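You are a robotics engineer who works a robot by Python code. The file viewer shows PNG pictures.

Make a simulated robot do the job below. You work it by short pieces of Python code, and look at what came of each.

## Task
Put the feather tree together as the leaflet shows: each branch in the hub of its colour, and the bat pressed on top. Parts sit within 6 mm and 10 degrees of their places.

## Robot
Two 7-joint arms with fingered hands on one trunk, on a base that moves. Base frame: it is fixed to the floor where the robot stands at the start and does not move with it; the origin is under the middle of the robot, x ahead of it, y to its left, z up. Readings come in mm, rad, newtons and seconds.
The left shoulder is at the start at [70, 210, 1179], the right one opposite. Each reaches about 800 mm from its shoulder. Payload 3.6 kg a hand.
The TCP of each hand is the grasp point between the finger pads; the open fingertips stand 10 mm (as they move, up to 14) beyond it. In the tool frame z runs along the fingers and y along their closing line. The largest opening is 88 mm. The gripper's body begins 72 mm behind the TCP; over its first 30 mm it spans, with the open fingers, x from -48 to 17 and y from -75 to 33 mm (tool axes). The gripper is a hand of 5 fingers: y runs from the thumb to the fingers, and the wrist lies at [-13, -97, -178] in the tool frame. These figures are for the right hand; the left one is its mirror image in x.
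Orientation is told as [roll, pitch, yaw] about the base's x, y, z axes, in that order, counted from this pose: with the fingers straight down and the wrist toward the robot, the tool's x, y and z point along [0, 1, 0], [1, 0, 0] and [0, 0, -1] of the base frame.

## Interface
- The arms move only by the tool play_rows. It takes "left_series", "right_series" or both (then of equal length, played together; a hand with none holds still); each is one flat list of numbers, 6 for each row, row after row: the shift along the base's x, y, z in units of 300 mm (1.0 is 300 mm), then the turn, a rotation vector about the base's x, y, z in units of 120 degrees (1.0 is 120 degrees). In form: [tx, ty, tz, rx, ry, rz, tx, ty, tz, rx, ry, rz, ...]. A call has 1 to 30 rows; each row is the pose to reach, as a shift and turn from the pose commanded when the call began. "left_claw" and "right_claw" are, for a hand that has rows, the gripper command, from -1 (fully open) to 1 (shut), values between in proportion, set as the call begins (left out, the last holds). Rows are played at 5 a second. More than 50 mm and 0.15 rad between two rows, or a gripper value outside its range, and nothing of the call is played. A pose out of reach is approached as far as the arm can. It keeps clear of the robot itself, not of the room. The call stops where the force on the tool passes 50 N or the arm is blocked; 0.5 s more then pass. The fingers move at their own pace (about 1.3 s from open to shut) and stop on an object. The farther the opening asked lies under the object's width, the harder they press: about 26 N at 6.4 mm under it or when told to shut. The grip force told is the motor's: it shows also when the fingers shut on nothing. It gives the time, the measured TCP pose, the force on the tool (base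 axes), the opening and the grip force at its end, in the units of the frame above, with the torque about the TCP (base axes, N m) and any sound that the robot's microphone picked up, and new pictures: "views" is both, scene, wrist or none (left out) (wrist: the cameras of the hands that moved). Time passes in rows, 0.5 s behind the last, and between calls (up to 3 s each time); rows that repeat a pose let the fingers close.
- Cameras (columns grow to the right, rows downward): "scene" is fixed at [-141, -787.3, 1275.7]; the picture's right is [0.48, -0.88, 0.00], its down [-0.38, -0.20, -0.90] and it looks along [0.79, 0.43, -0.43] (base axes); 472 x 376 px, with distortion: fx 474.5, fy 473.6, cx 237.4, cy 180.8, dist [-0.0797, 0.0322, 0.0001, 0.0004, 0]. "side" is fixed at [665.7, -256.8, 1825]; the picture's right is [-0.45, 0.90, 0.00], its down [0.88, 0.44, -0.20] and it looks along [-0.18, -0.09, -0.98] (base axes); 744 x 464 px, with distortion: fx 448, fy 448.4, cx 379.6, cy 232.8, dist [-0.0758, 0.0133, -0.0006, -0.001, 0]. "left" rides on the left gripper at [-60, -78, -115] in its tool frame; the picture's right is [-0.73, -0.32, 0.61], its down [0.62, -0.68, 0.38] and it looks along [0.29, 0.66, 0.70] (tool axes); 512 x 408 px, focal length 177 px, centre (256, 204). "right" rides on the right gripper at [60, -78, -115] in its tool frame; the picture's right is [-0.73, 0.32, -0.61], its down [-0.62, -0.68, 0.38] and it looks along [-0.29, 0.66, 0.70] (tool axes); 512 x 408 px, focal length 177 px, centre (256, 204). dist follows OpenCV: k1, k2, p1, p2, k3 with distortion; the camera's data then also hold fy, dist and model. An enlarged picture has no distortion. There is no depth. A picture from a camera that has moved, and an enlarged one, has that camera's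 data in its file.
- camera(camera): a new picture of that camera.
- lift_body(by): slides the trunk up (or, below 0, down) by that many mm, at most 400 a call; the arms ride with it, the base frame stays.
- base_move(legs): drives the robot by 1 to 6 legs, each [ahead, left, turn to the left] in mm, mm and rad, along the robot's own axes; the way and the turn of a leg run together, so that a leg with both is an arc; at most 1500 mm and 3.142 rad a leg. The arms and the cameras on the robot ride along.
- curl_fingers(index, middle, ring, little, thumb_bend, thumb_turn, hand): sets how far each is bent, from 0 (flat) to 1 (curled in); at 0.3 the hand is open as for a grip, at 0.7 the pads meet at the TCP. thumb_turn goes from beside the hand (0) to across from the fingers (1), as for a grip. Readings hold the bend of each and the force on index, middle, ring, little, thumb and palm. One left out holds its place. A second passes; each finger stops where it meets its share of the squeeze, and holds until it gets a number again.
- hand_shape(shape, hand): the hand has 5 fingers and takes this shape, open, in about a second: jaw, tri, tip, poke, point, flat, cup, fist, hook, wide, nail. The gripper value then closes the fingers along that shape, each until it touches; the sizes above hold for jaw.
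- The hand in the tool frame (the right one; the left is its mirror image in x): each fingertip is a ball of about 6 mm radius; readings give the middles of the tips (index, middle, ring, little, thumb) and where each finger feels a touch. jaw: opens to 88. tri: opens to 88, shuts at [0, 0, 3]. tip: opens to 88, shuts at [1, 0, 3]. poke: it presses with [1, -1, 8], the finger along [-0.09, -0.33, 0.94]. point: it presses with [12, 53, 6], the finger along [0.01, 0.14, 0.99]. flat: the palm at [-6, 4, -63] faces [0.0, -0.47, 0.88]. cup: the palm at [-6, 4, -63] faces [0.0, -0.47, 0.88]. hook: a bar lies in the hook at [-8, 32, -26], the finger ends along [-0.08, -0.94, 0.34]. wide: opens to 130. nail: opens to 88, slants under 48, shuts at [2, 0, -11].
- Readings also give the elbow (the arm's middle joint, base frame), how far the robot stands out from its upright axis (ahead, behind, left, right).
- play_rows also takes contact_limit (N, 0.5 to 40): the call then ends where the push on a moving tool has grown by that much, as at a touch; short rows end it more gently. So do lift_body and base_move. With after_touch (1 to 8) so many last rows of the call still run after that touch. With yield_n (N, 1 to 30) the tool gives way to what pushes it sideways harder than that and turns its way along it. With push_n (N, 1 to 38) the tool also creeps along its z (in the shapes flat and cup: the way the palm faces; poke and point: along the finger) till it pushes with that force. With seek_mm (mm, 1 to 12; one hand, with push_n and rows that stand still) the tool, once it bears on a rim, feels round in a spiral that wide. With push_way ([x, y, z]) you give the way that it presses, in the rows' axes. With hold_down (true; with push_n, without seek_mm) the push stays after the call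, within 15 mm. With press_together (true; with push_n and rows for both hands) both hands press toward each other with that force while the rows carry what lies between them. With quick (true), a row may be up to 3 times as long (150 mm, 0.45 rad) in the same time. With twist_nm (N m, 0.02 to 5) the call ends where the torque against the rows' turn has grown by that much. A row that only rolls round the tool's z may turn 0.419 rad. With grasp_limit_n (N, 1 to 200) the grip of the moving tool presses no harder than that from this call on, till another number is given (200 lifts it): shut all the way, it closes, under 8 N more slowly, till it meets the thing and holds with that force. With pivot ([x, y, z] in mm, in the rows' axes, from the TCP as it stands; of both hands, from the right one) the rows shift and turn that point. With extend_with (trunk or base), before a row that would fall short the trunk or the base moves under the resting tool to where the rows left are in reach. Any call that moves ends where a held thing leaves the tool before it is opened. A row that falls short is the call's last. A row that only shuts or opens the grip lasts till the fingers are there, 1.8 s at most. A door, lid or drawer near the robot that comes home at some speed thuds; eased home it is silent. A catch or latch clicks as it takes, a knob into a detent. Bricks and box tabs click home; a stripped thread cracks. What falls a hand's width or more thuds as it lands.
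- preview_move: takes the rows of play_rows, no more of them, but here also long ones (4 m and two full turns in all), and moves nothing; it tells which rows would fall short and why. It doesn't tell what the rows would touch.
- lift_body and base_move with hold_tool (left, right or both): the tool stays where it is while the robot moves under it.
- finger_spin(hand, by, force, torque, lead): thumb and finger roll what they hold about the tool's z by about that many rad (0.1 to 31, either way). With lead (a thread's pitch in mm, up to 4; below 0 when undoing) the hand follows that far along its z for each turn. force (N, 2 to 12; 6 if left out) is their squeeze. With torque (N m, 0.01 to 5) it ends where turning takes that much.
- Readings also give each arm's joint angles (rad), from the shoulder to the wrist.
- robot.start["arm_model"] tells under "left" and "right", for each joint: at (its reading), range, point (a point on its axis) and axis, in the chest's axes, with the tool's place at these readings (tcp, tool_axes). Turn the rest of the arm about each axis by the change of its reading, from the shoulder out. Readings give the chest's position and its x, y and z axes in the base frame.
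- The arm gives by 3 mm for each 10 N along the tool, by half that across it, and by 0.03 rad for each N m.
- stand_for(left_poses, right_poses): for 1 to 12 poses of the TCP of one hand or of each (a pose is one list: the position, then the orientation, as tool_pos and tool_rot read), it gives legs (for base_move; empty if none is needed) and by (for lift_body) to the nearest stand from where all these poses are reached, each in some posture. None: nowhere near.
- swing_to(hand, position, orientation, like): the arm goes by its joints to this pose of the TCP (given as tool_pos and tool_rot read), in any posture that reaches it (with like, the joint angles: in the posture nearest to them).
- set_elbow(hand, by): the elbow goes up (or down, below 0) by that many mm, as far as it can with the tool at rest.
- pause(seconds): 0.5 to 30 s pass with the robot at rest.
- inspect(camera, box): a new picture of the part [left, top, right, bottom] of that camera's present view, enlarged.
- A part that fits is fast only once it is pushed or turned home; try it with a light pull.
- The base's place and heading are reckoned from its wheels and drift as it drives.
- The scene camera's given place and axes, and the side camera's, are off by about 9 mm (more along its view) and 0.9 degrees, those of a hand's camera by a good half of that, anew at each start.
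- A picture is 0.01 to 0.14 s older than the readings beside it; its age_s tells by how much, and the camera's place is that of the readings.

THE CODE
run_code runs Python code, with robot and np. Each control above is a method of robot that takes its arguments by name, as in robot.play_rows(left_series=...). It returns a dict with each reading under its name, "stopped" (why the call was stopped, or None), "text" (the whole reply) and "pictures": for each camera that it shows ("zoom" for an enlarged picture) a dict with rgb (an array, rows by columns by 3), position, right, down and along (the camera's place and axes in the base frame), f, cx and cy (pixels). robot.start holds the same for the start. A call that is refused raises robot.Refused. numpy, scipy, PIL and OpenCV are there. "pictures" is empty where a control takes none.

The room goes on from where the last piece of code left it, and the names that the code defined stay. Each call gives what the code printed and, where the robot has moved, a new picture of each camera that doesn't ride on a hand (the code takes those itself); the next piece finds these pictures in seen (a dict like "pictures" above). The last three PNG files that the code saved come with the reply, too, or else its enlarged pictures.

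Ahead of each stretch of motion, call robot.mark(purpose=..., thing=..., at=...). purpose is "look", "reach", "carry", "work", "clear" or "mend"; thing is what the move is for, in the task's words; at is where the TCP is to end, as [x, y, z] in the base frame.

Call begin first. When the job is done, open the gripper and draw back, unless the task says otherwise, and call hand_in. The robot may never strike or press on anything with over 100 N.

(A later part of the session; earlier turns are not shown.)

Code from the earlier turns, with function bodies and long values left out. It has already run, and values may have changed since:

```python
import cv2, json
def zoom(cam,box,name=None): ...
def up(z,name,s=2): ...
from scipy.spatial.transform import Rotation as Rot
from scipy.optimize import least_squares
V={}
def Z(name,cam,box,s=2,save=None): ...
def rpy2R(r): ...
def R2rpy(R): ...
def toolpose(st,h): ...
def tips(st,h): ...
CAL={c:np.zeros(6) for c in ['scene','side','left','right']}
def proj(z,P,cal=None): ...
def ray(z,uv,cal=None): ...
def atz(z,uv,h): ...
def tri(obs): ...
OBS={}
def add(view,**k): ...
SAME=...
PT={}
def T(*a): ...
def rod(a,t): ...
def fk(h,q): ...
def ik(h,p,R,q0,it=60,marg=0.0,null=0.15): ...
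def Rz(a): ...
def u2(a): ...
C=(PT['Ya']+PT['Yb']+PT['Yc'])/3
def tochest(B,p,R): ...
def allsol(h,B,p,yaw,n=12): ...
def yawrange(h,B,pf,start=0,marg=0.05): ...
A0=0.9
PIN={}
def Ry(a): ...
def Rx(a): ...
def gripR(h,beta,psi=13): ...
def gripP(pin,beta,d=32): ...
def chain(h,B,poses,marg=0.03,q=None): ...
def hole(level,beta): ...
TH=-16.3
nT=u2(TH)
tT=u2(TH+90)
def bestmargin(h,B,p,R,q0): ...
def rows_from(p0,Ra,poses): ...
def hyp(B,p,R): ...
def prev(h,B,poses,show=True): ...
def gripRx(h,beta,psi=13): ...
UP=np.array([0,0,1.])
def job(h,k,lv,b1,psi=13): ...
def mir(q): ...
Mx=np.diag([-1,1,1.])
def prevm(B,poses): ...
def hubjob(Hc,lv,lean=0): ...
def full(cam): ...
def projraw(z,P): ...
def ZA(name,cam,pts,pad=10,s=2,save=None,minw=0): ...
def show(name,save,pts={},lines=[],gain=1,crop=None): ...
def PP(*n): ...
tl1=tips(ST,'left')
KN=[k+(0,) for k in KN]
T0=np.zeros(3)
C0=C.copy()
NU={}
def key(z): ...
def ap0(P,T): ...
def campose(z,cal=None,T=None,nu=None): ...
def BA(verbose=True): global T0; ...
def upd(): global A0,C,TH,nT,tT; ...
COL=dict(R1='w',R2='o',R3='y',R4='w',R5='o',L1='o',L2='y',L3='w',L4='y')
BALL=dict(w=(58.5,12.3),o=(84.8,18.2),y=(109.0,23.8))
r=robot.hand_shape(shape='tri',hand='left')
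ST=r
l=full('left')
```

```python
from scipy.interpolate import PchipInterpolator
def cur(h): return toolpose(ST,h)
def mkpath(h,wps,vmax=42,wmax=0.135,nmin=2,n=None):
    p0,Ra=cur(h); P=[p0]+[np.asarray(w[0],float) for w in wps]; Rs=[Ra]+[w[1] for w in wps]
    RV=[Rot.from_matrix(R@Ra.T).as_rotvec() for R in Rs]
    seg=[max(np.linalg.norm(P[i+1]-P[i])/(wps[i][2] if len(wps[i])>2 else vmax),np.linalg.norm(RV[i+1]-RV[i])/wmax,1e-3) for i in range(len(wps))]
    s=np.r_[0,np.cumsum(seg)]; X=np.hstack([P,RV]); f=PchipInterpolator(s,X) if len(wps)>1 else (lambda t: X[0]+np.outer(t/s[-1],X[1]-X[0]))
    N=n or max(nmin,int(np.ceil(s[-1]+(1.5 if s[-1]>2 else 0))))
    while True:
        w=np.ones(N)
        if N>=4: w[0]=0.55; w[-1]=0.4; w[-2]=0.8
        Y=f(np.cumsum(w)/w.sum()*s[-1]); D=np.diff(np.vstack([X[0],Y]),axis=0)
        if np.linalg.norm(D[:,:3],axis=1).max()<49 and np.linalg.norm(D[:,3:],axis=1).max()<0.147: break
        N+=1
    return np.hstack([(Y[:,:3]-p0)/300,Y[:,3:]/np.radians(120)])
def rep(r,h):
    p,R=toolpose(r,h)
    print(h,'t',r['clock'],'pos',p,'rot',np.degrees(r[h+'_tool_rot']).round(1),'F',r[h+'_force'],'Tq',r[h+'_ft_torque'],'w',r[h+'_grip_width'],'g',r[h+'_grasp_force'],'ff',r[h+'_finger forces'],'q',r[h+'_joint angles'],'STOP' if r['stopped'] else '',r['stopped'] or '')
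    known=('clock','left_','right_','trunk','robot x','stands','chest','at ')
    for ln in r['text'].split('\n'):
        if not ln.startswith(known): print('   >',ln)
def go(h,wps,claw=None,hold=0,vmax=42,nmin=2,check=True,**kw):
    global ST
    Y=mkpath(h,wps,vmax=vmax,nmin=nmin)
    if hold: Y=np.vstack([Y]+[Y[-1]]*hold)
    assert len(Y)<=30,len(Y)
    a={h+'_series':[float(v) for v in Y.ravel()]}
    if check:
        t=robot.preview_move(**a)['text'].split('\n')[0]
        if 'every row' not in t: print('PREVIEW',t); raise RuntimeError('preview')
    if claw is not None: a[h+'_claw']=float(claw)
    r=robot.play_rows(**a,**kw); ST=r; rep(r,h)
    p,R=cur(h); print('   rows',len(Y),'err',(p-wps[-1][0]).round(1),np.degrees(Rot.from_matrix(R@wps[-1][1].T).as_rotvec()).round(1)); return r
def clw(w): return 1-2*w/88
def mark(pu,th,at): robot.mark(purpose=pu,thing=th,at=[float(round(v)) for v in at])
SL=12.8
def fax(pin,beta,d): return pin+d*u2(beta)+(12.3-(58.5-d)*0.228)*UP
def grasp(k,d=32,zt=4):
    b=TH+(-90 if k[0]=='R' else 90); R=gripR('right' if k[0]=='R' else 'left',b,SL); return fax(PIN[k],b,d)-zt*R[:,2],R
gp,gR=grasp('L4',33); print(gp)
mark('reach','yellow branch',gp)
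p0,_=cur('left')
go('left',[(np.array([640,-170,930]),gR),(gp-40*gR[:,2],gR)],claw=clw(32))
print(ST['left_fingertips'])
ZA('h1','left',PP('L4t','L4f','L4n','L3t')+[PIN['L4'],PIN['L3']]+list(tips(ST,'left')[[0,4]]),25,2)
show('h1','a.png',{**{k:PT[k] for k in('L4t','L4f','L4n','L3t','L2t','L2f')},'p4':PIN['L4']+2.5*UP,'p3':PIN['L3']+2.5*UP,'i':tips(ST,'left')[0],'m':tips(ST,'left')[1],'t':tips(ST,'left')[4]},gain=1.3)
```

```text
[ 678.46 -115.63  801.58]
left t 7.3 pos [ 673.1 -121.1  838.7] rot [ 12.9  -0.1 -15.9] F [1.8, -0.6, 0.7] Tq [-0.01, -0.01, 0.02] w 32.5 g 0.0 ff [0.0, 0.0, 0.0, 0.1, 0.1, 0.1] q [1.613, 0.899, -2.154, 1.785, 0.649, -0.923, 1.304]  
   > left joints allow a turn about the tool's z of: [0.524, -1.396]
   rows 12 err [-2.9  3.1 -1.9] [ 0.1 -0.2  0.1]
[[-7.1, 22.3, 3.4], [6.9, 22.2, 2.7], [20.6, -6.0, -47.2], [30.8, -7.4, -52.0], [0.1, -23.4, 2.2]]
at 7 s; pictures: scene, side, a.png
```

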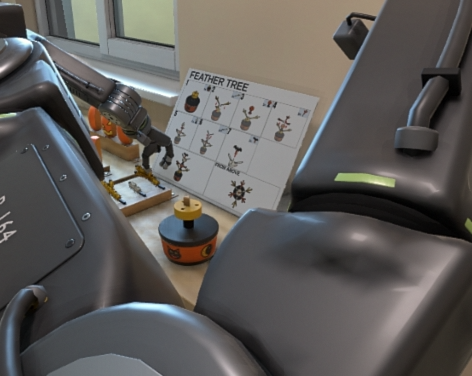

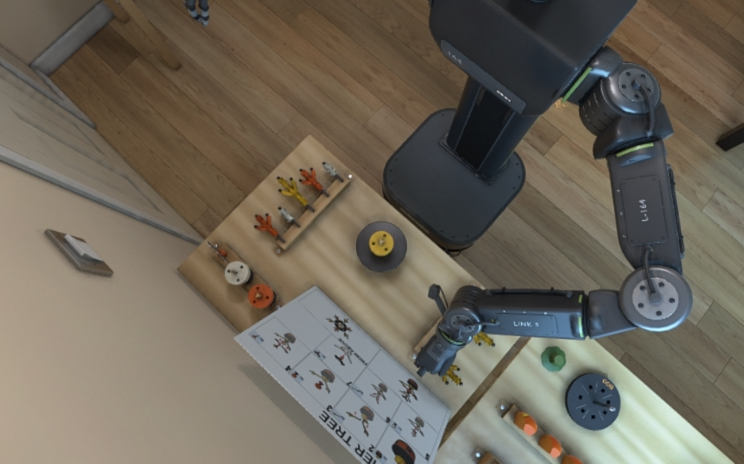

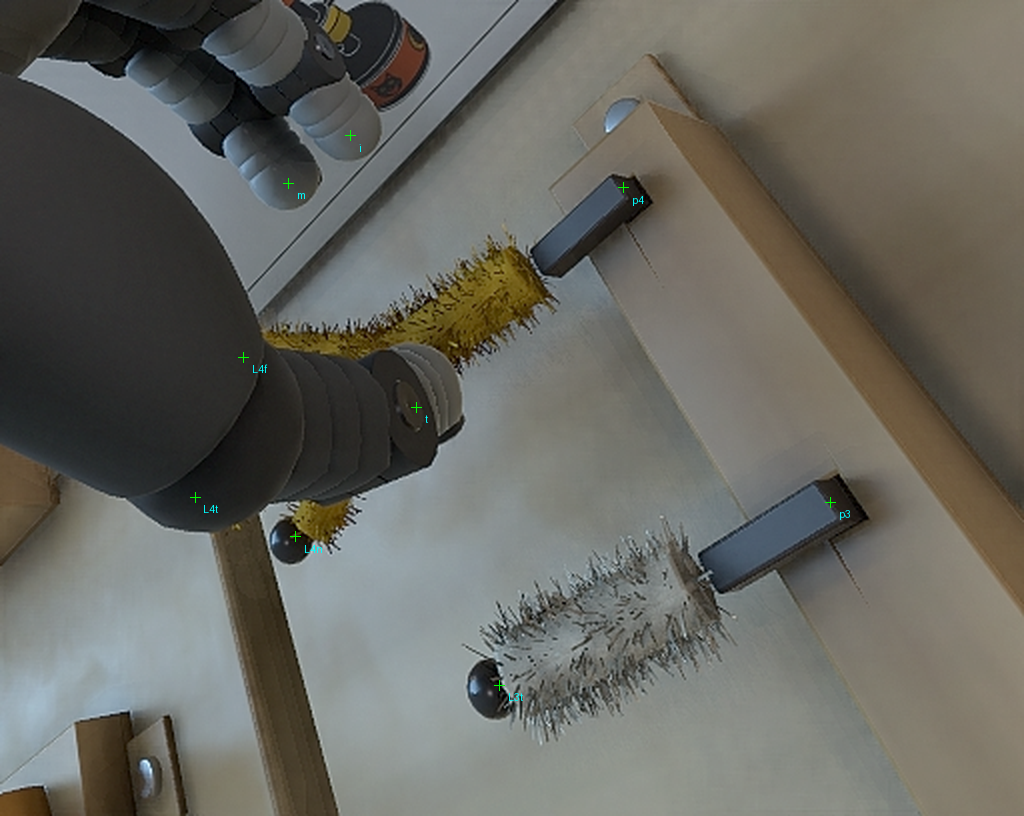

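```python
r=robot.camera(camera='left'); print(r.keys()); print(r['text'])
z=r['pictures']['left']; print(z['position'],V['h1']['position'])
p,R=cur('left'); print((z['position']-p)@R)
for n in('lL','l1P','rR','r1R'):
    h=V[n]['cam']; 
p,R=toolpose(robot.start,'left'); z=robot.start['pictures']['left']; print((z['position']-p)@R, np.stack([z['right'],z['down'],z['along']])@R)
p,R=toolpose(robot.start,'right'); z=robot.start['pictures']['right']; print((z['position']-p)@R, np.stack([z['right'],z['down'],z['along']])@R)
ZA('h1b','left',[PIN['L4']]+list(tips(ST,'left')[[0,1]]),14,2); show('h1b','a.png',gain=1.4)
```

```text
dict_keys(['stopped', 'text', 'taken', 'pictures'])
taken
[ 575.9 -180.7  938.6] [ 575.9 -180.7  938.6]
[ -59.36  -77.   -116.31]
[ -58.82  -78.29 -113.94] [[-0.72 -0.32  0.61]
 [ 0.63 -0.68  0.38]
 [ 0.29  0.66  0.69]]
[  57.82  -78.61 -112.31] [[-0.72  0.32 -0.61]
 [-0.63 -0.68  0.38]
 [-0.29  0.66  0.7 ]]
at 7 s; pictures: a.png
```

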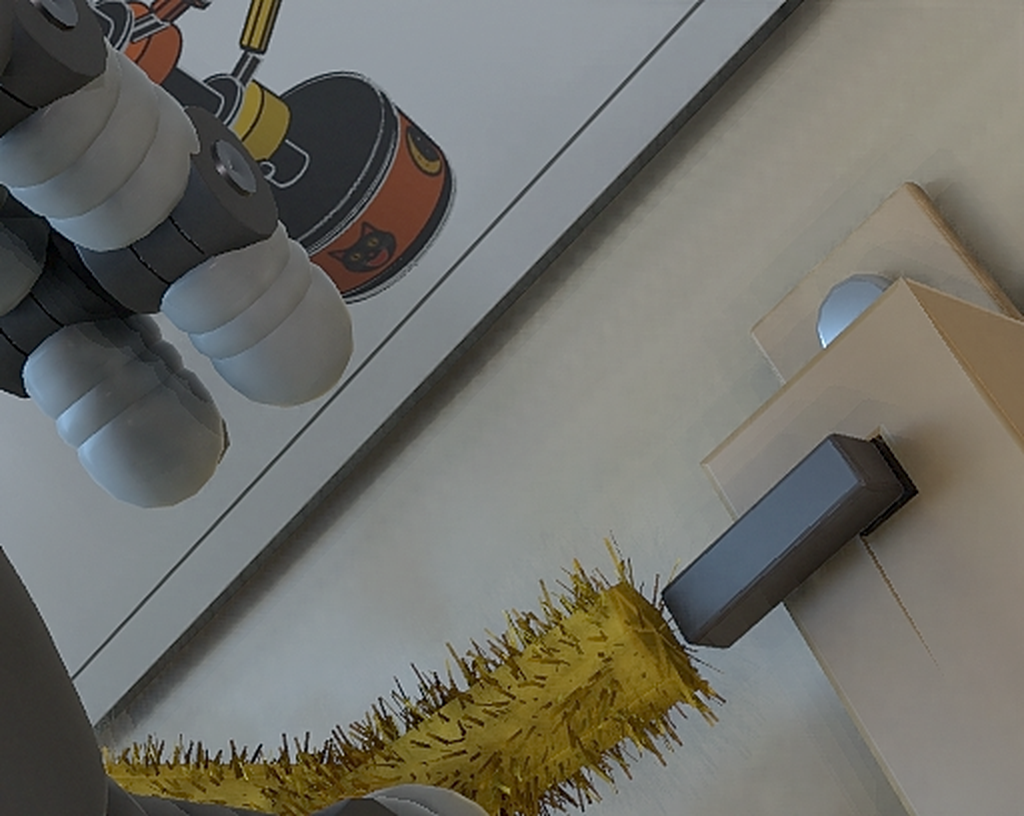

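```python
def camR(z):
    R=np.stack([z['right'],z['down'],z['along']],1); U,_,Vt=np.linalg.svd(R); return U@Vt
MOUNT={}
for h in('left','right'):
    p,R=toolpose(robot.start,h); z=robot.start['pictures'][h]; MOUNT[h]=((z['position']-p)@R,R.T@camR(z))
def toolfrom(z):
    t,Rm=MOUNT[z['cam']]; R=camR(z)@Rm.T; return z['position']-R@t,R
for n in('l1','r1','h1','h1b'):
    p,R=toolfrom(V[n]); print(n,p.round(1),R2rpy(R).round(4)*1000)
l['cam']='left'; p,R=toolfrom(l); print(p,R2rpy(R)*1000)
print(gp-40*gR[:,2],R2rpy(gR)*1000)
print(proj(V['h1b'],tips(ST,'left')[:2]))
```

```text
l1 [ 604.8 -412.1 1119.7] [  -0.6    3.9 -269.1]
r1 [ 271.4 -774.  1102.2] [   5.7    2.7 -271.2]
h1 [ 673.7 -122.6  840.4] [ 221.9   -0.2 -275.3]
h1b [ 673.7 -122.6  840.4] [ 221.9   -0.2 -275.3]
[ 605.01 -413.54 1119.83] [  -0.6     3.74 -269.94]
[ 676.02 -124.15  840.58] [ 223.4    0.  -278.7]
[[288.43 353.5 ]
 [159.21 451.83]]
at 7 s; pictures: none, as the robot has not moved
```

```python
p,R=toolfrom(V['h1b']); ft=np.array(ST['left_fingertips'])
print(proj(V['h1b'],p+ft[:2]@R.T))
for uv in [(832,436),(863,482),(664,594),(690,641)]:
    q=atz('h1b',uv,793.8); d=q-PIN['L4']; print(q,d@tT,d@nT)
for uv in [(917,489),(862,536),(879,428)]:
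    q=atz('h1b',uv,787.8); d=q-PIN['L4']; print('hole',q,d@tT,d@nT)
for uv in [(815,480),(841,520),(700,554),(717,590)]:
    q=atz('h1',uv,793.8); d=q-PIN['L3']; print(q,d@tT,d@nT)
print(atz('h1',(291,542),PT['L4n'][2])-PT['L4n'],atz('h1',(494,688),PT['L3t'][2])-PT['L3t'])
a=cv2.cvtColor(V['l1']['rgb'],cv2.COLOR_RGB2GRAY).astype(np.float32); b=cv2.cvtColor(l['rgb'],cv2.COLOR_RGB2GRAY).astype(np.float32)
print(cv2.phaseCorrelate(a[150:300,320:470],b[150:300,320:470]))
l['s']=2;print((proj(l,PT['Wa'])-proj(V['l1'],PT['Wa']))/2, NU[key(V['l1'])])
```

```text
[[278.42 330.01]
 [149.12 429.81]]
[ 672.86 -146.8   793.8 ] 0.6051834689774777 3.188201449031532
[ 668.07 -145.47  793.8 ] 0.5704709225093149 -1.7837578009709087
[ 678.18 -126.04  793.8 ] 22.034178441437746 2.5974501078446286
[ 673.38 -124.66  793.8 ] 22.035740836243924 -2.3942254387270845
hole [ 667.21 -146.47  787.8 ] -0.6294301997029773 -2.3294333265149896
hole [ 668.98 -140.27  787.8 ] 5.815489926325122 -2.337139118812753
hole [ 673.34 -148.51  787.8 ] -0.9093120965590678 4.127278424264638
[ 620.25 -131.91  793.8 ] 0.1294131177626469 3.172616817983382
[ 615.03 -130.35  793.8 ] 0.1980744379616627 -2.269423303966967
[ 625.74 -111.26  793.8 ] 21.49403312459943 2.7683564272863626
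[ 621.19 -109.52  793.8 ] 21.91938571610201 -2.086152607063281
[0.33 1.71 0.  ] [0.44 1.25 0.  ]
((-0.147924207896466, 0.18289161617754246), 0.9743739613850911)
[-1.21  0.76] [-0.43 -0.    0.54  0.   -0.    0.  ]
at 7 s; pictures: none, as the robot has not moved
```

```python
EST={h:toolpose(ST,h) for h in('left','right')}
EST['left']=(toolfrom(V['h1b'])[0],gR)
def cur(h): return EST[h]
def mkpath(h,wps,vmax=42,wmax=0.135,nmin=2,n=None):
    p0,Ra=cur(h); P=[p0]+[np.asarray(w[0],float) for w in wps]; Rs=[Ra]+[w[1] for w in wps]
    RV=[Rot.from_matrix(R@Ra.T).as_rotvec() for R in Rs]
    seg=[max(np.linalg.norm(P[i+1]-P[i])/(wps[i][2] if len(wps[i])>2 else vmax),np.linalg.norm(RV[i+1]-RV[i])/wmax,1e-3) for i in range(len(wps))]
    s=np.r_[0,np.cumsum(seg)]; X=np.hstack([P,RV]); f=PchipInterpolator(s,X) if len(wps)>1 else (lambda t: X[0]+np.outer(t/s[-1],X[1]-X[0]))
    N=n or max(nmin,int(np.ceil(s[-1]+(1.6 if s[-1]>2 else 0))))
    while True:
        w=np.ones(N)
        if N>=4: w[0]=0.6; w[-1]=0.2; w[-2]=0.6
        Y=f(np.cumsum(w)/w.sum()*s[-1]); D=np.diff(np.vstack([X[0],Y]),axis=0)
        if np.linalg.norm(D[:,:3],axis=1).max()<49 and np.linalg.norm(D[:,3:],axis=1).max()<0.147: break
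        N+=1
    return np.hstack([(Y[:,:3]-p0)/300,Y[:,3:]/np.radians(120)])
def go(h,wps,claw=None,hold=0,vmax=42,nmin=2,check=True,**kw):
    global ST
    Y=mkpath(h,wps,vmax=vmax,nmin=nmin)
    if hold: Y=np.vstack([Y]+[Y[-1]]*hold)
    assert len(Y)<=30,len(Y)
    a={h+'_series':[float(v) for v in Y.ravel()]}
    if check:
        t=robot.preview_move(**a)['text'].split('\n')[0]
        if 'every row' not in t: print('PREVIEW',t); raise RuntimeError('preview')
    if claw is not None: a[h+'_claw']=float(claw)
    r=robot.play_rows(**a,**kw); ST=r; rep(r,h)
    p,R=toolpose(r,h); print('   rows',len(Y),'reading-target',(p-wps[-1][0]).round(1),np.degrees(Rot.from_matrix(R@wps[-1][1].T).as_rotvec()).round(2))
    EST[h]=(p,R) if (r['stopped'] or 'push_n' in kw) else (np.array(wps[-1][0],float),wps[-1][1]); return r
def grip(h,claw,n=1,**kw):
    global ST
    r=robot.play_rows(**{h+'_series':[0.]*6*n,h+'_claw':float(claw)},**kw); ST=r; rep(r,h); print('   tips',r[h+'_fingertips']); return r
gp,gR=grasp('L4',34,2); gp=gp+0.4*nT
go('left',[(gp,gR)],vmax=14)
r=grip('left',1)
ZA('g1','left',[PIN['L4']]+list(tips(ST,'left')[[0,1,4]]),22,2); show('g1','a.png',gain=1.4)
print(toolfrom(V['g1'])[0]-gp); print(r['text'])
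```

```text
left t 8.7 pos [ 680.  -112.9  801.8] rot [ 12.9   0.  -15.8] F [0.3, 0.4, 0.0] Tq [0.03, 0.02, 0.0] w 32.5 g 0.1 ff [0.0, 0.0, 0.0, 0.0, 0.0, 0.0] q [1.513, 0.869, -2.145, 1.686, 0.581, -0.855, 1.339]  
   > left joints allow a turn about the tool's z of: [0.524, -1.571]
   rows 5 reading-target [0.8 1.5 1.9] [ 0.14 -0.04  0.15]
left t 10.4 pos [ 680.3 -114.5  802.6] rot [ 12.9  -0.1 -15.9] F [-0.3, -2.2, 3.3] Tq [-0.02, 0.01, -0.01] w 5.3 g 15.7 ff [8.9, 7.5, 0.0, 0.0, 15.6, 0.0] q [1.513, 0.869, -2.143, 1.686, 0.581, -0.855, 1.339]  
   > left joints allow a turn about the tool's z of: [0.524, -1.571]
   tips [[-7.3, 6.6, 2.5], [9.0, 6.9, 3.3], [20.6, -6.0, -50.3], [30.3, -7.0, -54.3], [-0.1, -8.6, 1.3]]
[-0.86 -2.38  1.47]
clock: 10.4
left_tool_pos: [680.3, -114.5, 802.6]
left_tool_rot: [0.226, -0.002, -0.277]
left_force: [-0.3, -2.2, 3.3]
left_mean force: [0.31, -0.3, 0.53]
left_ft_torque: [-0.02, 0.01, -0.01]
left_grip_width: 5.3
left_grasp_force: 15.7
left_shape: tri
left_bend: [0.69, 0.7, 0.98, 0.98, 0.66, 1.0]
left_finger forces: [8.9, 7.5, 0.0, 0.0, 15.6, 0.0]
left_fingertips: [[-7.3, 6.6, 2.5], [9.0, 6.9, 3.3], [20.6, -6.0, -50.3], [30.3, -7.0, -54.3], [-0.1, -8.6, 1.3]]
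left_touch: [[-7.3, 3.8, 6.0], [9.8, 4.1, 5.8], -, -, [0.0, -5.0, 3.8]]
left_joint angles: [1.513, 0.869, -2.143, 1.686, 0.581, -0.855, 1.339]
left_elbow: [451.5, 89.1, 1146.8]
right_tool_pos: [271.0, -774.9, 1101.4]
right_tool_rot: [0.002, 0.003, -0.271]
right_force: [0.1, -0.8, -0.8]
right_mean force: [0.16, 0.14, -0.25]
right_ft_torque: [-0.02, 0.02, -0.01]
right_grip_width: 87.6
right_grasp_force: 0.1
right_shape: jaw
right_bend: [0.3, 0.3, 0.3, 0.3, 0.3, 0.97]
right_finger forces: [0.0, 0.0, 0.1, 0.0, 0.0, 0.0]
right_fingertips: [[4.7, 49.0, 2.4], [-9.0, 50.3, 2.9], [-23.0, 49.1, 0.3], [-36.1, 47.5, -15.7], [-0.1, -50.0, 0.2]]
right_joint angles: [-1.18, 1.185, 1.677, 2.19, 1.574, -1.41, 0.237]
right_elbow: [-86.3, -730.2, 1145.0]
left joints allow a turn about the tool's z of: [0.524, -1.571]
trunk travel left (down, up): [-715.0, 225.0]
robot x, y, heading: [65.7, -248.1, -0.269]
stands out: [601.0, 267.0, 505.0, 564.0]
chest position: [63.3, -248.3, 1174.9]
chest axes: [[0.9635, -0.2676, -0.0014], [0.2676, 0.9635, 0.001], [0.0011, -0.0013, 1.0]]
at 10 s; pictures: scene, side, a.png
```

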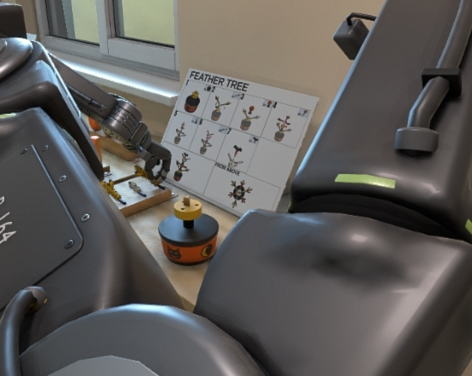

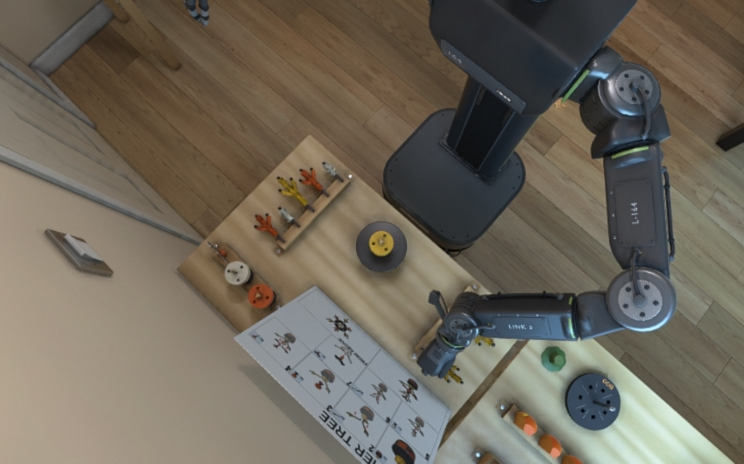

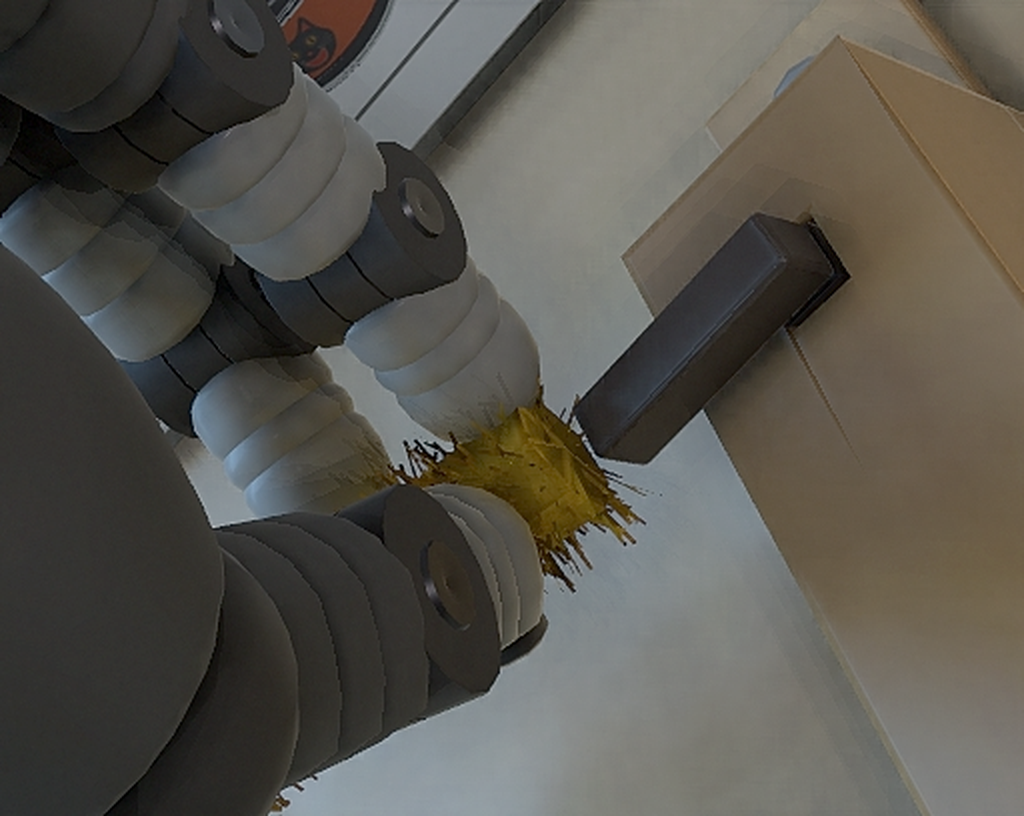

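```python
def fax(pin,beta,d): return pin+d*u2(beta)+(12.3-3.6-(58.5-d)*0.228)*UP
gp2=gp+6.5*gR[:,2]
mark('mend','yellow branch',gp2)
go('left',[(gp,gR),(gp2,gR)],claw=clw(22),nmin=4)
def grip(h,claw,n=1,**kw):
    global ST
    r=robot.play_rows(**{h+'_series':[0.]*6*n,h+'_claw':float(claw)},**kw); ST=r; rep(r,h); print('   tips',r[h+'_fingertips'],'touch',r.get(h+'_touch'),'meanF',r.get(h+'_mean force')); return r
r=grip('left',1)
ZA('g1','left',[PIN['L4']]+list(tips(ST,'left')[[0,1,4]]),22,2); show('g1','a.png',gain=1.4)
print(toolfrom(V['g1'])[0]-gp2)
```

```text
left t 12.4 pos [ 681.5 -112.6  794.7] rot [ 12.9  -0.1 -15.9] F [0.2, -1.1, 0.3] Tq [0.03, -0.02, -0.03] w 23.5 g 0.0 ff [0.0, 0.0, 0.0, 0.0, 0.1, 0.0] q [1.494, 0.862, -2.142, 1.667, 0.567, -0.845, 1.347]  
   > left joints allow a turn about the tool's z of: [0.524, -1.571]
   rows 4 reading-target [1.9 0.4 1.2] [ 0.11 -0.15  0.1 ]
left t 13.6 pos [ 681.9 -112.8  793.4] rot [ 12.9  -0.1 -15.8] F [1.1, 1.4, 0.1] Tq [0.03, -0.01, 0.03] w 7.3 g 26.3 ff [10.0, 8.4, 0.0, 0.0, 18.6, 0.0] q [1.492, 0.862, -2.142, 1.665, 0.565, -0.845, 1.347]  
   > left joints allow a turn about the tool's z of: [0.524, -1.571]
   tips [[-10.2, 8.3, 3.3], [5.4, 9.4, 2.7], [20.8, -6.2, -49.0], [30.3, -6.8, -54.1], [0.0, -6.7, 0.9]] touch [[-10.4, 6.5, 0.4], [5.8, 6.1, -0.1], None, None, [-0.1, -4.1, -0.6]] meanF [0.3, 0.17, 0.16]
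[ 1.12 -1.61  1.08]
at 14 s; pictures: scene, side, a.png
```

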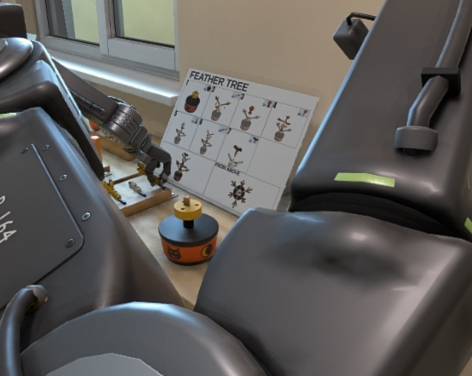

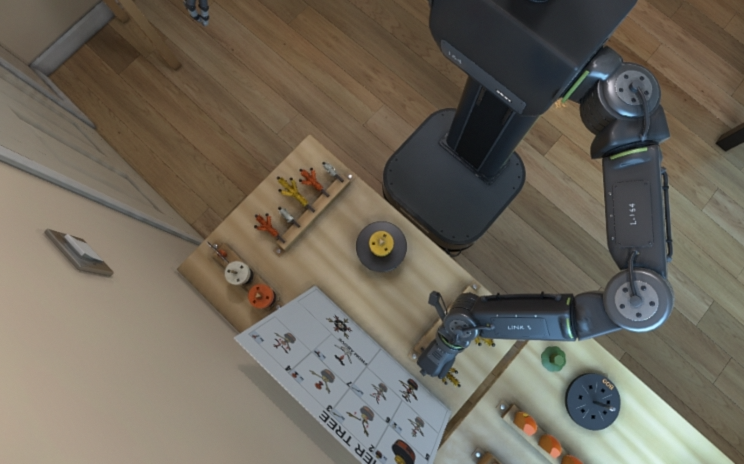

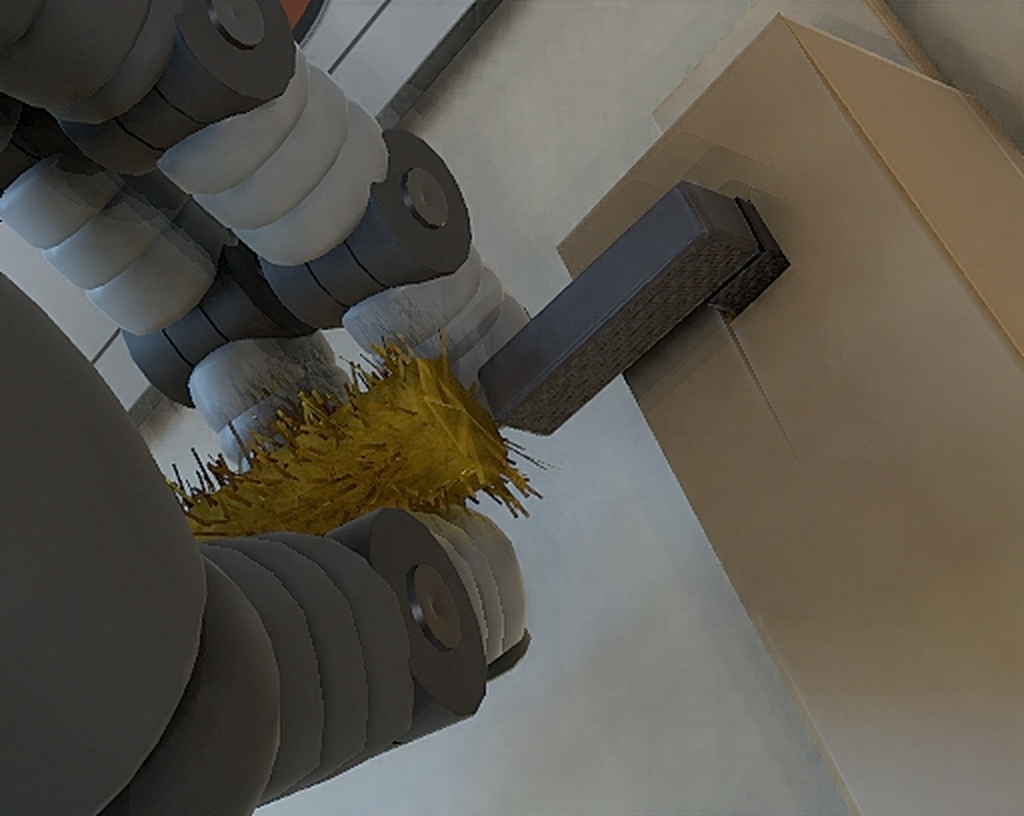

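```python
PITCH=70.8
def hole(lv,b): return C+17*u2(b)+(3.5+PITCH*lv)*UP
def placed(p,R,pin,b0,pin1,b1):
    Q=Rz(b1-b0); return pin1+Q@(p-pin),Q@R
p,R=cur('left'); b0=TH+90; b1=60+A0
pt,Rt=placed(p,R,PIN['L4']+2*UP,b0,hole(0,b1),b1); print(pt)
mark('carry','yellow branch',pt)
go('left',[(p+28*UP,R,9),(p+np.array([-25,-25,95]),R),(pt+np.array([25,35,42]),Rt),(pt+28*UP,Rt,20)])
print(ST['left_fingertips'],ST.get('left_touch'))
ZA('i1','left',PP('Ya','Yb','Yc')+[hole(0,b1)+28*UP]+list(tips(ST,'left')[[0]]),16,2); show('i1','a.png',gain=1.3)
ZA('i1s','scene',PP('Ya','Yb','Yc')+[hole(0,b1)+35*UP],10,2,minw=70); show('i1s','b.png',gain=1.4)
```

```text
[ 533.17 -281.93  870.77]
left t 15.3 pos [ 676.2 -121.4  845.4] rot [ 12.8  -0.1 -15.8] F [0.2, 0.4, -0.5] Tq [0.02, 0.02, -0.02] w 0.1 g 18.5 ff [0.0, 0.0, 0.0, 0.0, 0.0, 0.0] q [1.583, 0.92, -2.094, 1.785, 0.658, -0.942, 1.26] STOP stopped in row 7 (left hand): the held thing left the tool; the commanded pose is now the measured one
   > left joints allow a turn about the tool's z of: [0.524, -1.396]
   > stopped in row 7 (left hand): the held thing left the tool; the commanded pose is now the measured one
   rows 13 reading-target [143.  160.5 -53.4] [-0.01 -0.12 13.14]
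[[-8.2, 5.8, 4.2], [8.9, -0.8, 0.9], [21.1, -6.1, -47.0], [31.8, -6.5, -52.2], [-1.8, -0.5, 1.7]] None
at 15 s; pictures: scene, side, a.png, b.png
```

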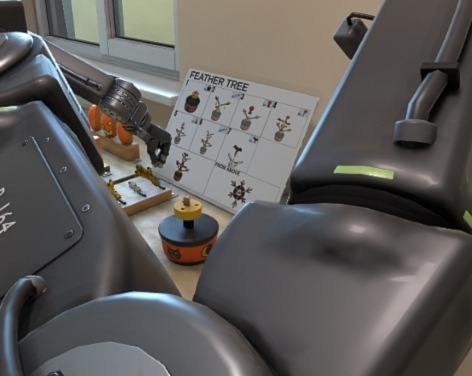

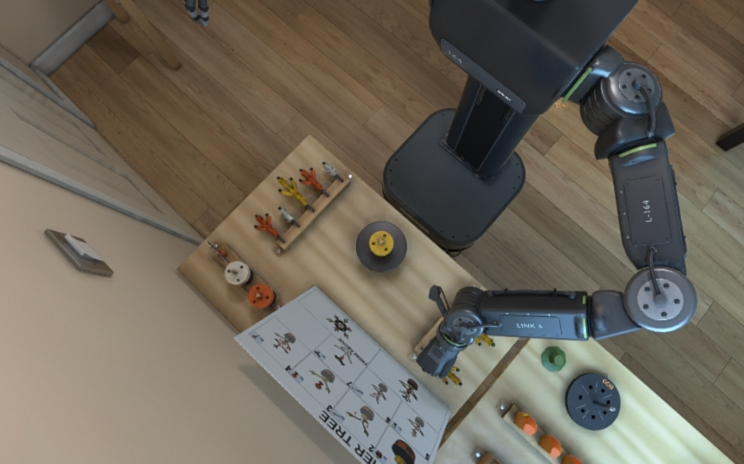

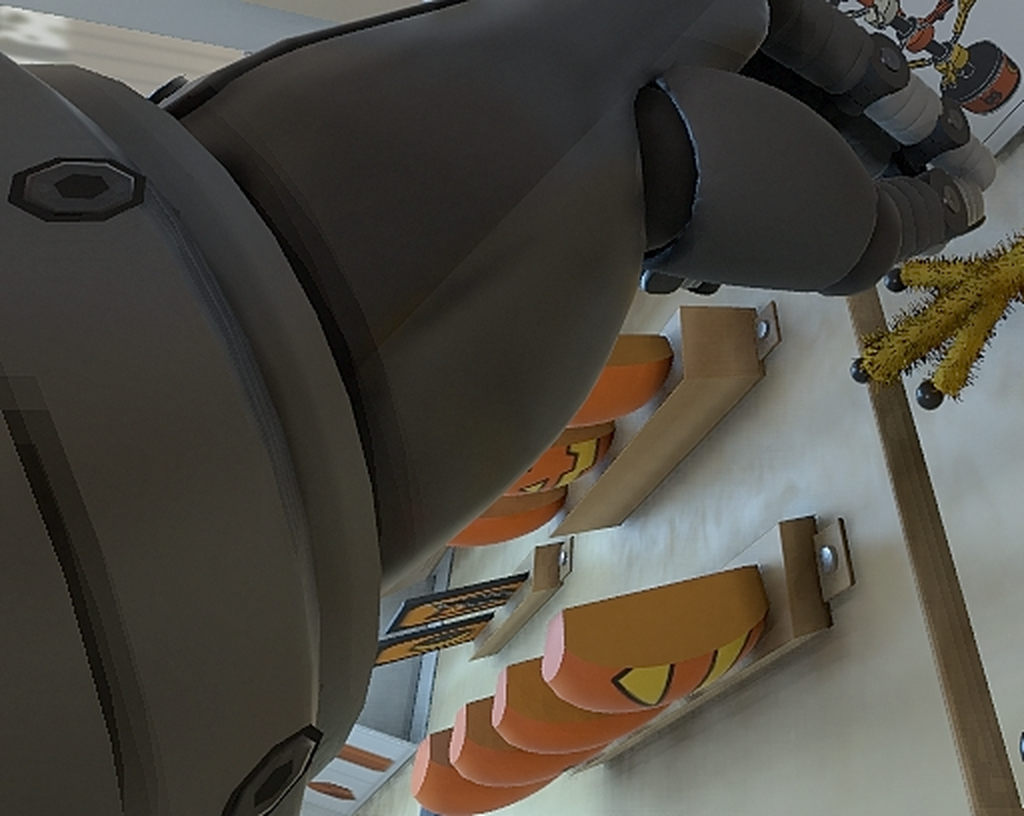

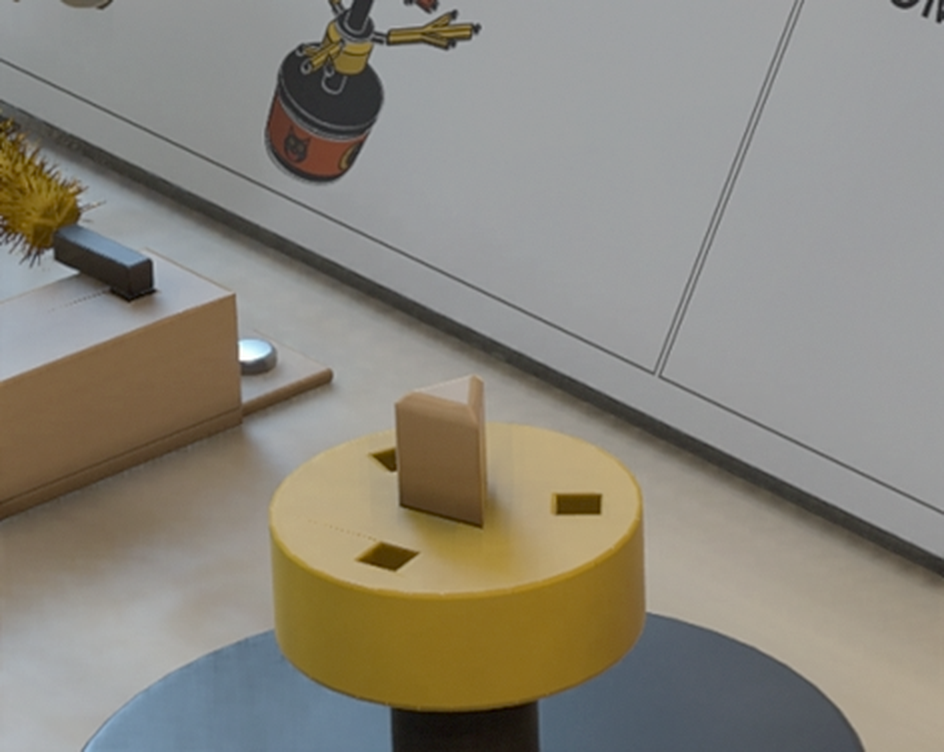

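```python
ZA('k1','left',[PIN['L4']+18*tT],20,2); show('k1','a.png',gain=1.5)
ZA('k2','left',[PIN['L3']+22*tT],26,2); show('k2','b.png',gain=1.3)
ZA('k3','scene',[PIN['L4']+20*tT,PIN['L3']+20*tT],14,2); show('k3','c.png',gain=1.4)
print(toolfrom(V['k1'])[0])
```

```text
[ 674.03 -121.4   845.61]
at 15 s; pictures: a.png, b.png, c.png
```

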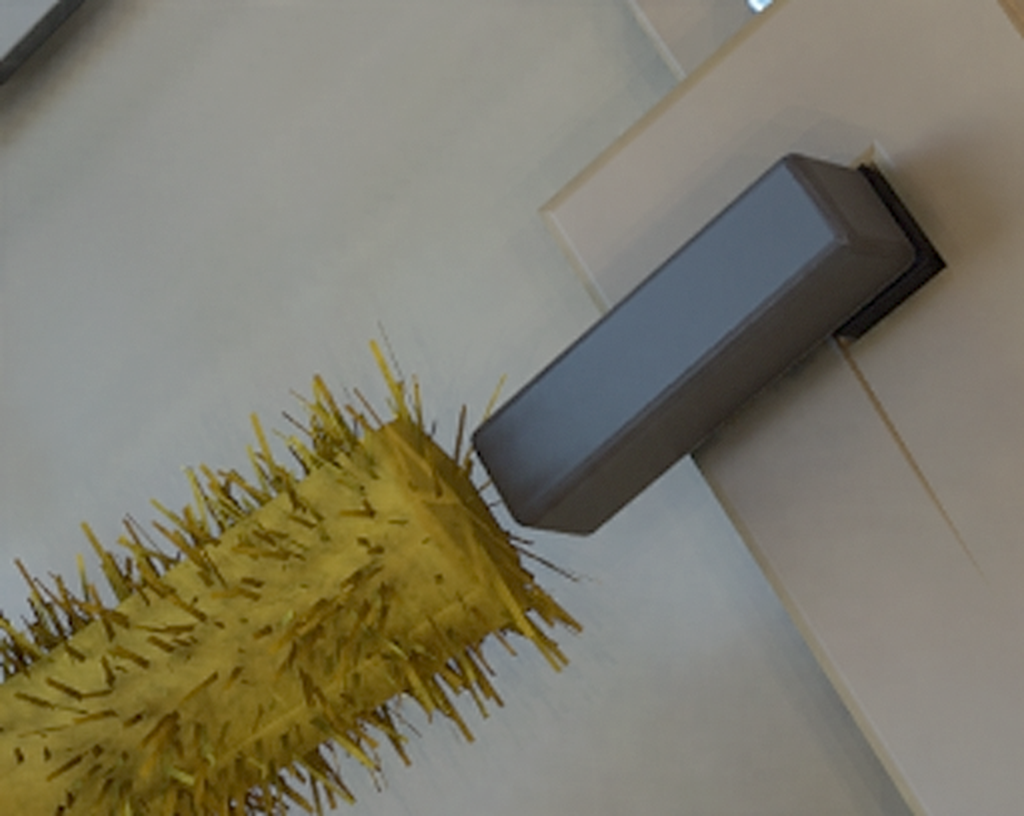

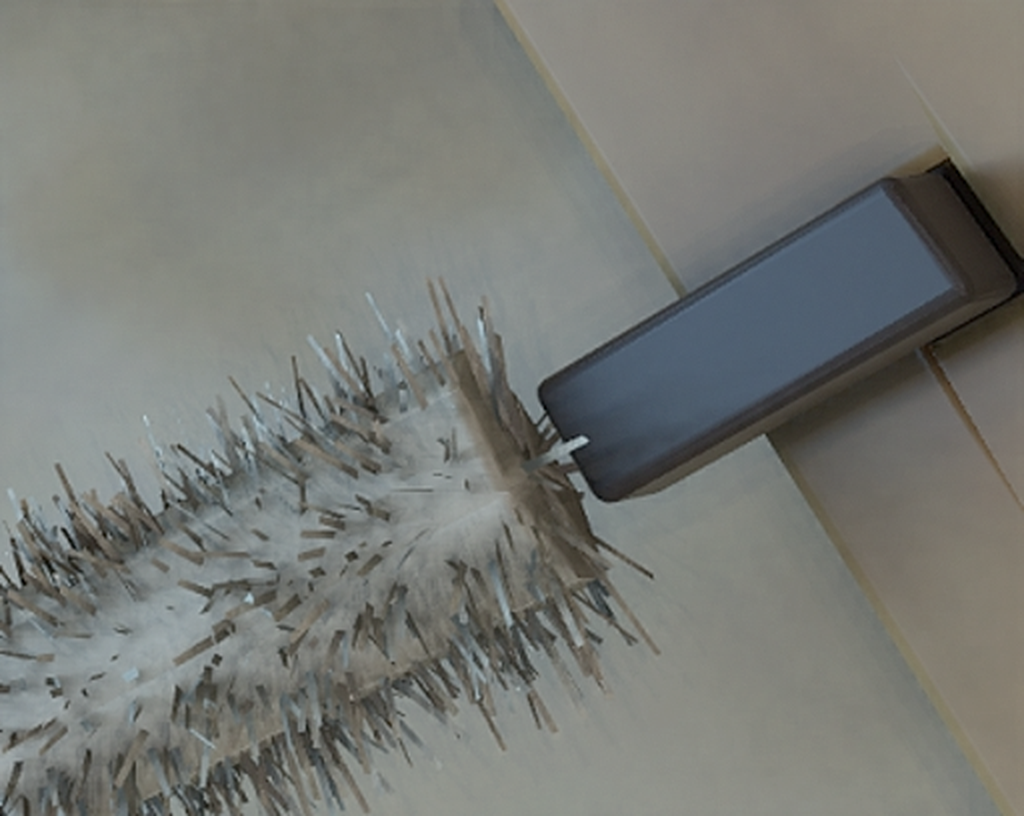

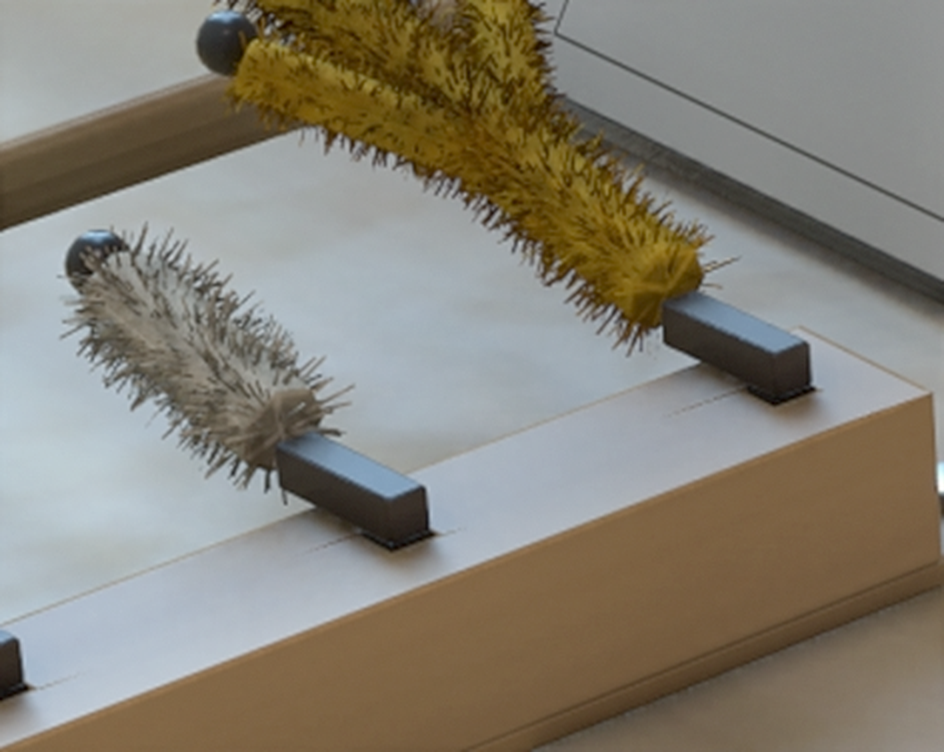

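```python
PAIRS={'left':[],'right':[]}
def addpair(h,p,R,z): PAIRS[h].append(((z['position']-p)@R,Rot.from_matrix(R.T@camR(z))))
for h in PAIRS: addpair(h,*toolpose(robot.start,h),robot.start['pictures'][h])
addpair('left',np.array([607.0,-411.0,1119.2]),rpy2R([0.001,0.001,-0.271]),V['l1'])
addpair('left',np.array([607.1,-411.7,1119.8]),rpy2R([0.001,0.001,-0.271]),l)
addpair('left',np.array([681.9,-112.8,793.4]),rpy2R(np.radians([12.9,-0.1,-15.8])),V['g1'])
addpair('left',*toolpose(ST,'left'),V['k1'])
addpair('right',np.array([270.1,-774.8,1101.8]),rpy2R([0.002,0.003,-0.271]),V['r1'])
addpair('right',*toolpose(ST,'right'),full('right'))
def remount(pr=True):
    for h in PAIRS:
        t=np.array([a for a,b in PAIRS[h]]); Rm=Rot.concatenate([b for a,b in PAIRS[h]]); M=Rm.mean()
        if pr: print(h,t.round(1),(Rm*M.inv()).as_rotvec().round(4)*1000,M.as_matrix().T.round(4),sep='\n')
        MOUNT[h]=(t.mean(0),M.as_matrix())
np.set_printoptions(precision=3); remount(); np.set_printoptions(precision=2)
```

```text
left
[[ -58.8  -78.3 -113.9]
 [ -60.4  -79.7 -114.8]
 [ -61.1  -79.4 -114.3]
 [ -60.3  -78.7 -115.8]
 [ -58.9  -80.4 -114.5]]
[[-1.4  2.   1. ]
 [ 1.5  0.4 -0.9]
 [ 1.4  0.4 -0.1]
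 [ 0.8  0.2  1. ]
 [-2.2 -3.  -0.9]]
[[-0.726 -0.322  0.608]
 [ 0.624 -0.681  0.384]
 [ 0.29   0.657  0.696]]
right
[[  57.8  -78.6 -112.3]
 [  58.6  -77.6 -112.9]
 [  59.8  -78.1 -114.3]]
[[ 1.  -1.6 -0.2]
 [ 0.7  2.2 -0.1]
 [-1.7 -0.6  0.3]]
[[-0.726  0.323 -0.608]
 [-0.624 -0.68   0.384]
 [-0.29   0.658  0.695]]
at 15 s; pictures: none, as the robot has not moved
```

```python
Rl=np.array([[-0.726,-0.3225,0.608],[0.624,-0.6805,0.384],[0.29,0.6575,0.6955]]).T; U,_,Vt=np.linalg.svd(Rl); Rl=U@Vt
MOUNT['left']=(np.array([-60,-78.4,-114.6]),Rl); MOUNT['right']=(np.array([60,-78.4,-114.6]),Mx@Rl@Mx)
print(MOUNT['right'][1].T)
def nrm(z,uv): return np.array([(uv[0]/z['s']-z['cx'])/z['f'],(uv[1]/z['s']-z['cy'])/z['f']])
def camtool(h,cal=None):
    t,Rm=MOUNT[h]; c=(cal or CAL)[h]; return t+Rm@c[:3],Rm@Rot.from_rotvec(c[3:]).as_matrix()
def toolv(z):
    p,R=campose(z); t,Rm=camtool(z['cam']); Rt=R@Rm.T; return p-Rt@t,Rt
KH=[('left',nrm(V['h1b'],(285,338)),np.array([-7.1,22.3,3.4])),('left',nrm(V['h1b'],(152,436)),np.array([6.9,22.2,2.7]))]
add('h1',L4n=(291,542),L3t=(494,688),LcFO=(551,187),LcFI=(645,100))
add('h1b',LcFO=(702,462),LcFI=(903,277)); add('g1',LcFO=(556,246),LcFI=(790,22)); add('k1',LcFO=(541,210))
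add('k3',LcFI=(932,394),L3t=(97,261)); add('sdL',LcFO=(458,620),LcFI=(388,559)); add('l1L',LcFO=(724,58),LcFI=(797,19)); add('scL',LcFI=(1305,492)); add('rL',LcFI=(915,517))
SAME.append(['LcFO','LcFI'])
import inspect as _i
def BA(verbose=True):
    global T0
    names=[n for n in OBS if len(OBS[n])>1]; cams=list(CAL)
    ks=sorted({key(V[v]) for n in names for v,_ in OBS[n] if V[v]['cam'] in('left','right')})
    x0=np.concatenate([CAL[c] for c in cams]+[T0]+[NU.get(k,np.zeros(6)) for k in ks]+[PT[n] if n in PT else tri(OBS[n]) for n in names]); o=27+6*len(ks)
    def un(x): return {c:x[6*i:6*i+6] for i,c in enumerate(cams)},x[24:27],{k:x[27+6*i:33+6*i] for i,k in enumerate(ks)},{n:x[o+3*i:o+3+3*i] for i,n in enumerate(names)}
    byv={}
    for i,n in enumerate(names):
        for v,uv in OBS[n]: byv.setdefault(v,[]).append((i,*nrm(V[v],uv)))
    byv={v:np.array(a) for v,a in byv.items()}
    def f(x,rep=False):
        cal,T,nu,P=un(x); PA=x[o:].reshape(-1,3); r=[]
        for c in cams:
            k=1 if c in('scene','side') else .55
            r+=[cal[c][:3]/(k*np.array([5,5,8])),cal[c][3:]/(k*0.009)]
        r.append(T/[20,20,2])
        for k in ks: r.append(nu[k]/[.8,.8,.8,.0015,.0015,.0015])
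        for v,a in byv.items():
            p,R=campose(V[v],cal,T,nu); q=(PA[a[:,0].astype(int)]-p)@R; ee=q[:,:2]-a[:,1:]*q[:,2:]
            r.append(ee.ravel()/V[v].get('sig',0.2))
            if rep:
                for i,e1 in zip(a[:,0],ee):
                    if np.abs(e1).max()>0.5: print('res',names[int(i)],v,e1.round(2))
        for v,uv,Pp,s,ep in KN:
            z=V[v]; p,R=campose(z,cal,T,nu); q=((ap0(Pp,T) if ep==0 else Pp)-p)@R
            r.append((q[:2]-nrm(z,uv)*q[2])/(s*1.5))
        for h,n,Pp in KH:
            p,R=camtool(h,cal); q=(Pp-p)@R; ee=q[:2]-n*q[2]; r.append(ee/0.6)
            if rep: print('kh',h,ee.round(2))
        for g in SAME:
            zz=np.array([P[n][2] for n in g if n in P]); r.append((zz-zz.mean())/0.2)
        return np.concatenate(r)
    s=least_squares(f,x0,x_scale='jac',max_nfev=12)
    cal,T0,nu,P=un(s.x); CAL.update(cal); PT.update(P); NU.update(nu)
    if verbose:
        f(s.x,True); print('cost',s.cost,len(s.fun),'T0',T0)
        for c in cams: print(c,CAL[c][:3].round(1),np.degrees(CAL[c][3:]).round(2))
        if verbose>1:
            for k in ks: print(k[0],np.array(k[1:]),NU[k][:3],NU[k][3:]*1000)
BA(2); upd(); print(C,A0,TH,PIN['L4'],PT['LcFO'],PT['LcFI'])
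print('tool now',toolv(V['k1'])[0],np.degrees(R2rpy(toolv(V['k1'])[1])),'reading',toolpose(ST,'left')[0]); print('tool g1',toolv(V['g1'])[0],'tool h1',toolv(V['h1'])[0])
for a,b in[((790,153),(808,345)),((845,237),(776,355)),((474,438),(697,293)),((520,523),(664,303))]:
    q=tri([('k1',a),('k3',b)]); d=q-PIN['L4']; print(q,d@tT,d@nT)
for a,b in[((945,265),(780,405)),((848,340),(748,392))]:
    q=tri([('k1',a),('k3',b)]); d=q-PIN['L4']; print('pin',q,d@tT,d@nT)
```

```text
[[-0.73  0.32 -0.61]
 [-0.62 -0.68  0.38]
 [-0.29  0.66  0.7 ]]
res LcFO sdL [-0.85  0.07]
res LcFI sdL [0.55 0.17]
res LcFI rL [0.83 0.39]
kh left [-0.38  0.06]
kh left [-0.05  0.15]
cost 117.83087449164788 455 T0 [-0.35  3.92  0.26]
scene [-5.1 -5.6  0. ] [ 0.55  0.32 -0.44]
side [ 4.  -4.8 12.3] [-0.25 -0.18  0.47]
left [-1.8 -2.5  2.7] [-0.21 -0.35 -0.35]
right [ 4.2 -2.8  3.8] [-0.08  0.44 -0.02]
left [ 490.7  -72.3 1233.3] [ 0.75 -0.15 -0.73] [-0.32  0.26 -1.65]
left [ 514.1 -448.  1234. ] [-0.58  0.05  0.5 ] [-0.53 -1.26 -0.09]
left [ 575.9 -180.7  938.6] [ 1.38  0.15 -0.24] [0.49 1.43 1.81]
left [ 576.1 -179.2  943.8] [-1.2  -0.84  0.44] [ 0.6  -0.86 -0.04]
left [ 583.  -172.8  892.7] [0.25 0.18 0.16] [-0.34  0.3  -0.62]
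right [ 211.3 -697.9 1215. ] [ 0.39  0.98 -0.01] [ 0.57  1.21 -0.97]
right [ 263.9 -396.6 1214.2] [-0.03 -1.21  0.13] [-0.69 -0.51  0.95]
[ 507.92 -326.19  866.43] 1.082042139350828 -15.916945570976015 [ 670.23 -144.66  790.57] [ 686.18 -135.66  787.06] [ 679.05 -160.31  786.96]
tool now [ 676.05 -120.14  846.39] [ 12.68  -0.29 -15.77] reading [ 676.2 -121.4  845.4]
tool g1 [ 681.25 -113.17  794.07] tool h1 [ 673.37 -122.01  839.22]
[ 672.69 -147.52  793.18] -2.0766783624455907 3.1446504271159146
[ 667.94 -146.2   793.48] -2.110570156276042 -1.783688771330104
[ 678.7  -126.33  792.59] 19.950798577099757 3.114464013139365
[ 673.84 -125.01  792.93] 19.888626902059507 -1.9225171642355243
pin [ 666.64 -147.    787.52] -3.2346828989420455 -2.814782340119053
pin [ 668.55 -141.06  787.08] 3.005926587328793 -2.6093929310118975
at 15 s; pictures: none, as the robot has not moved
```

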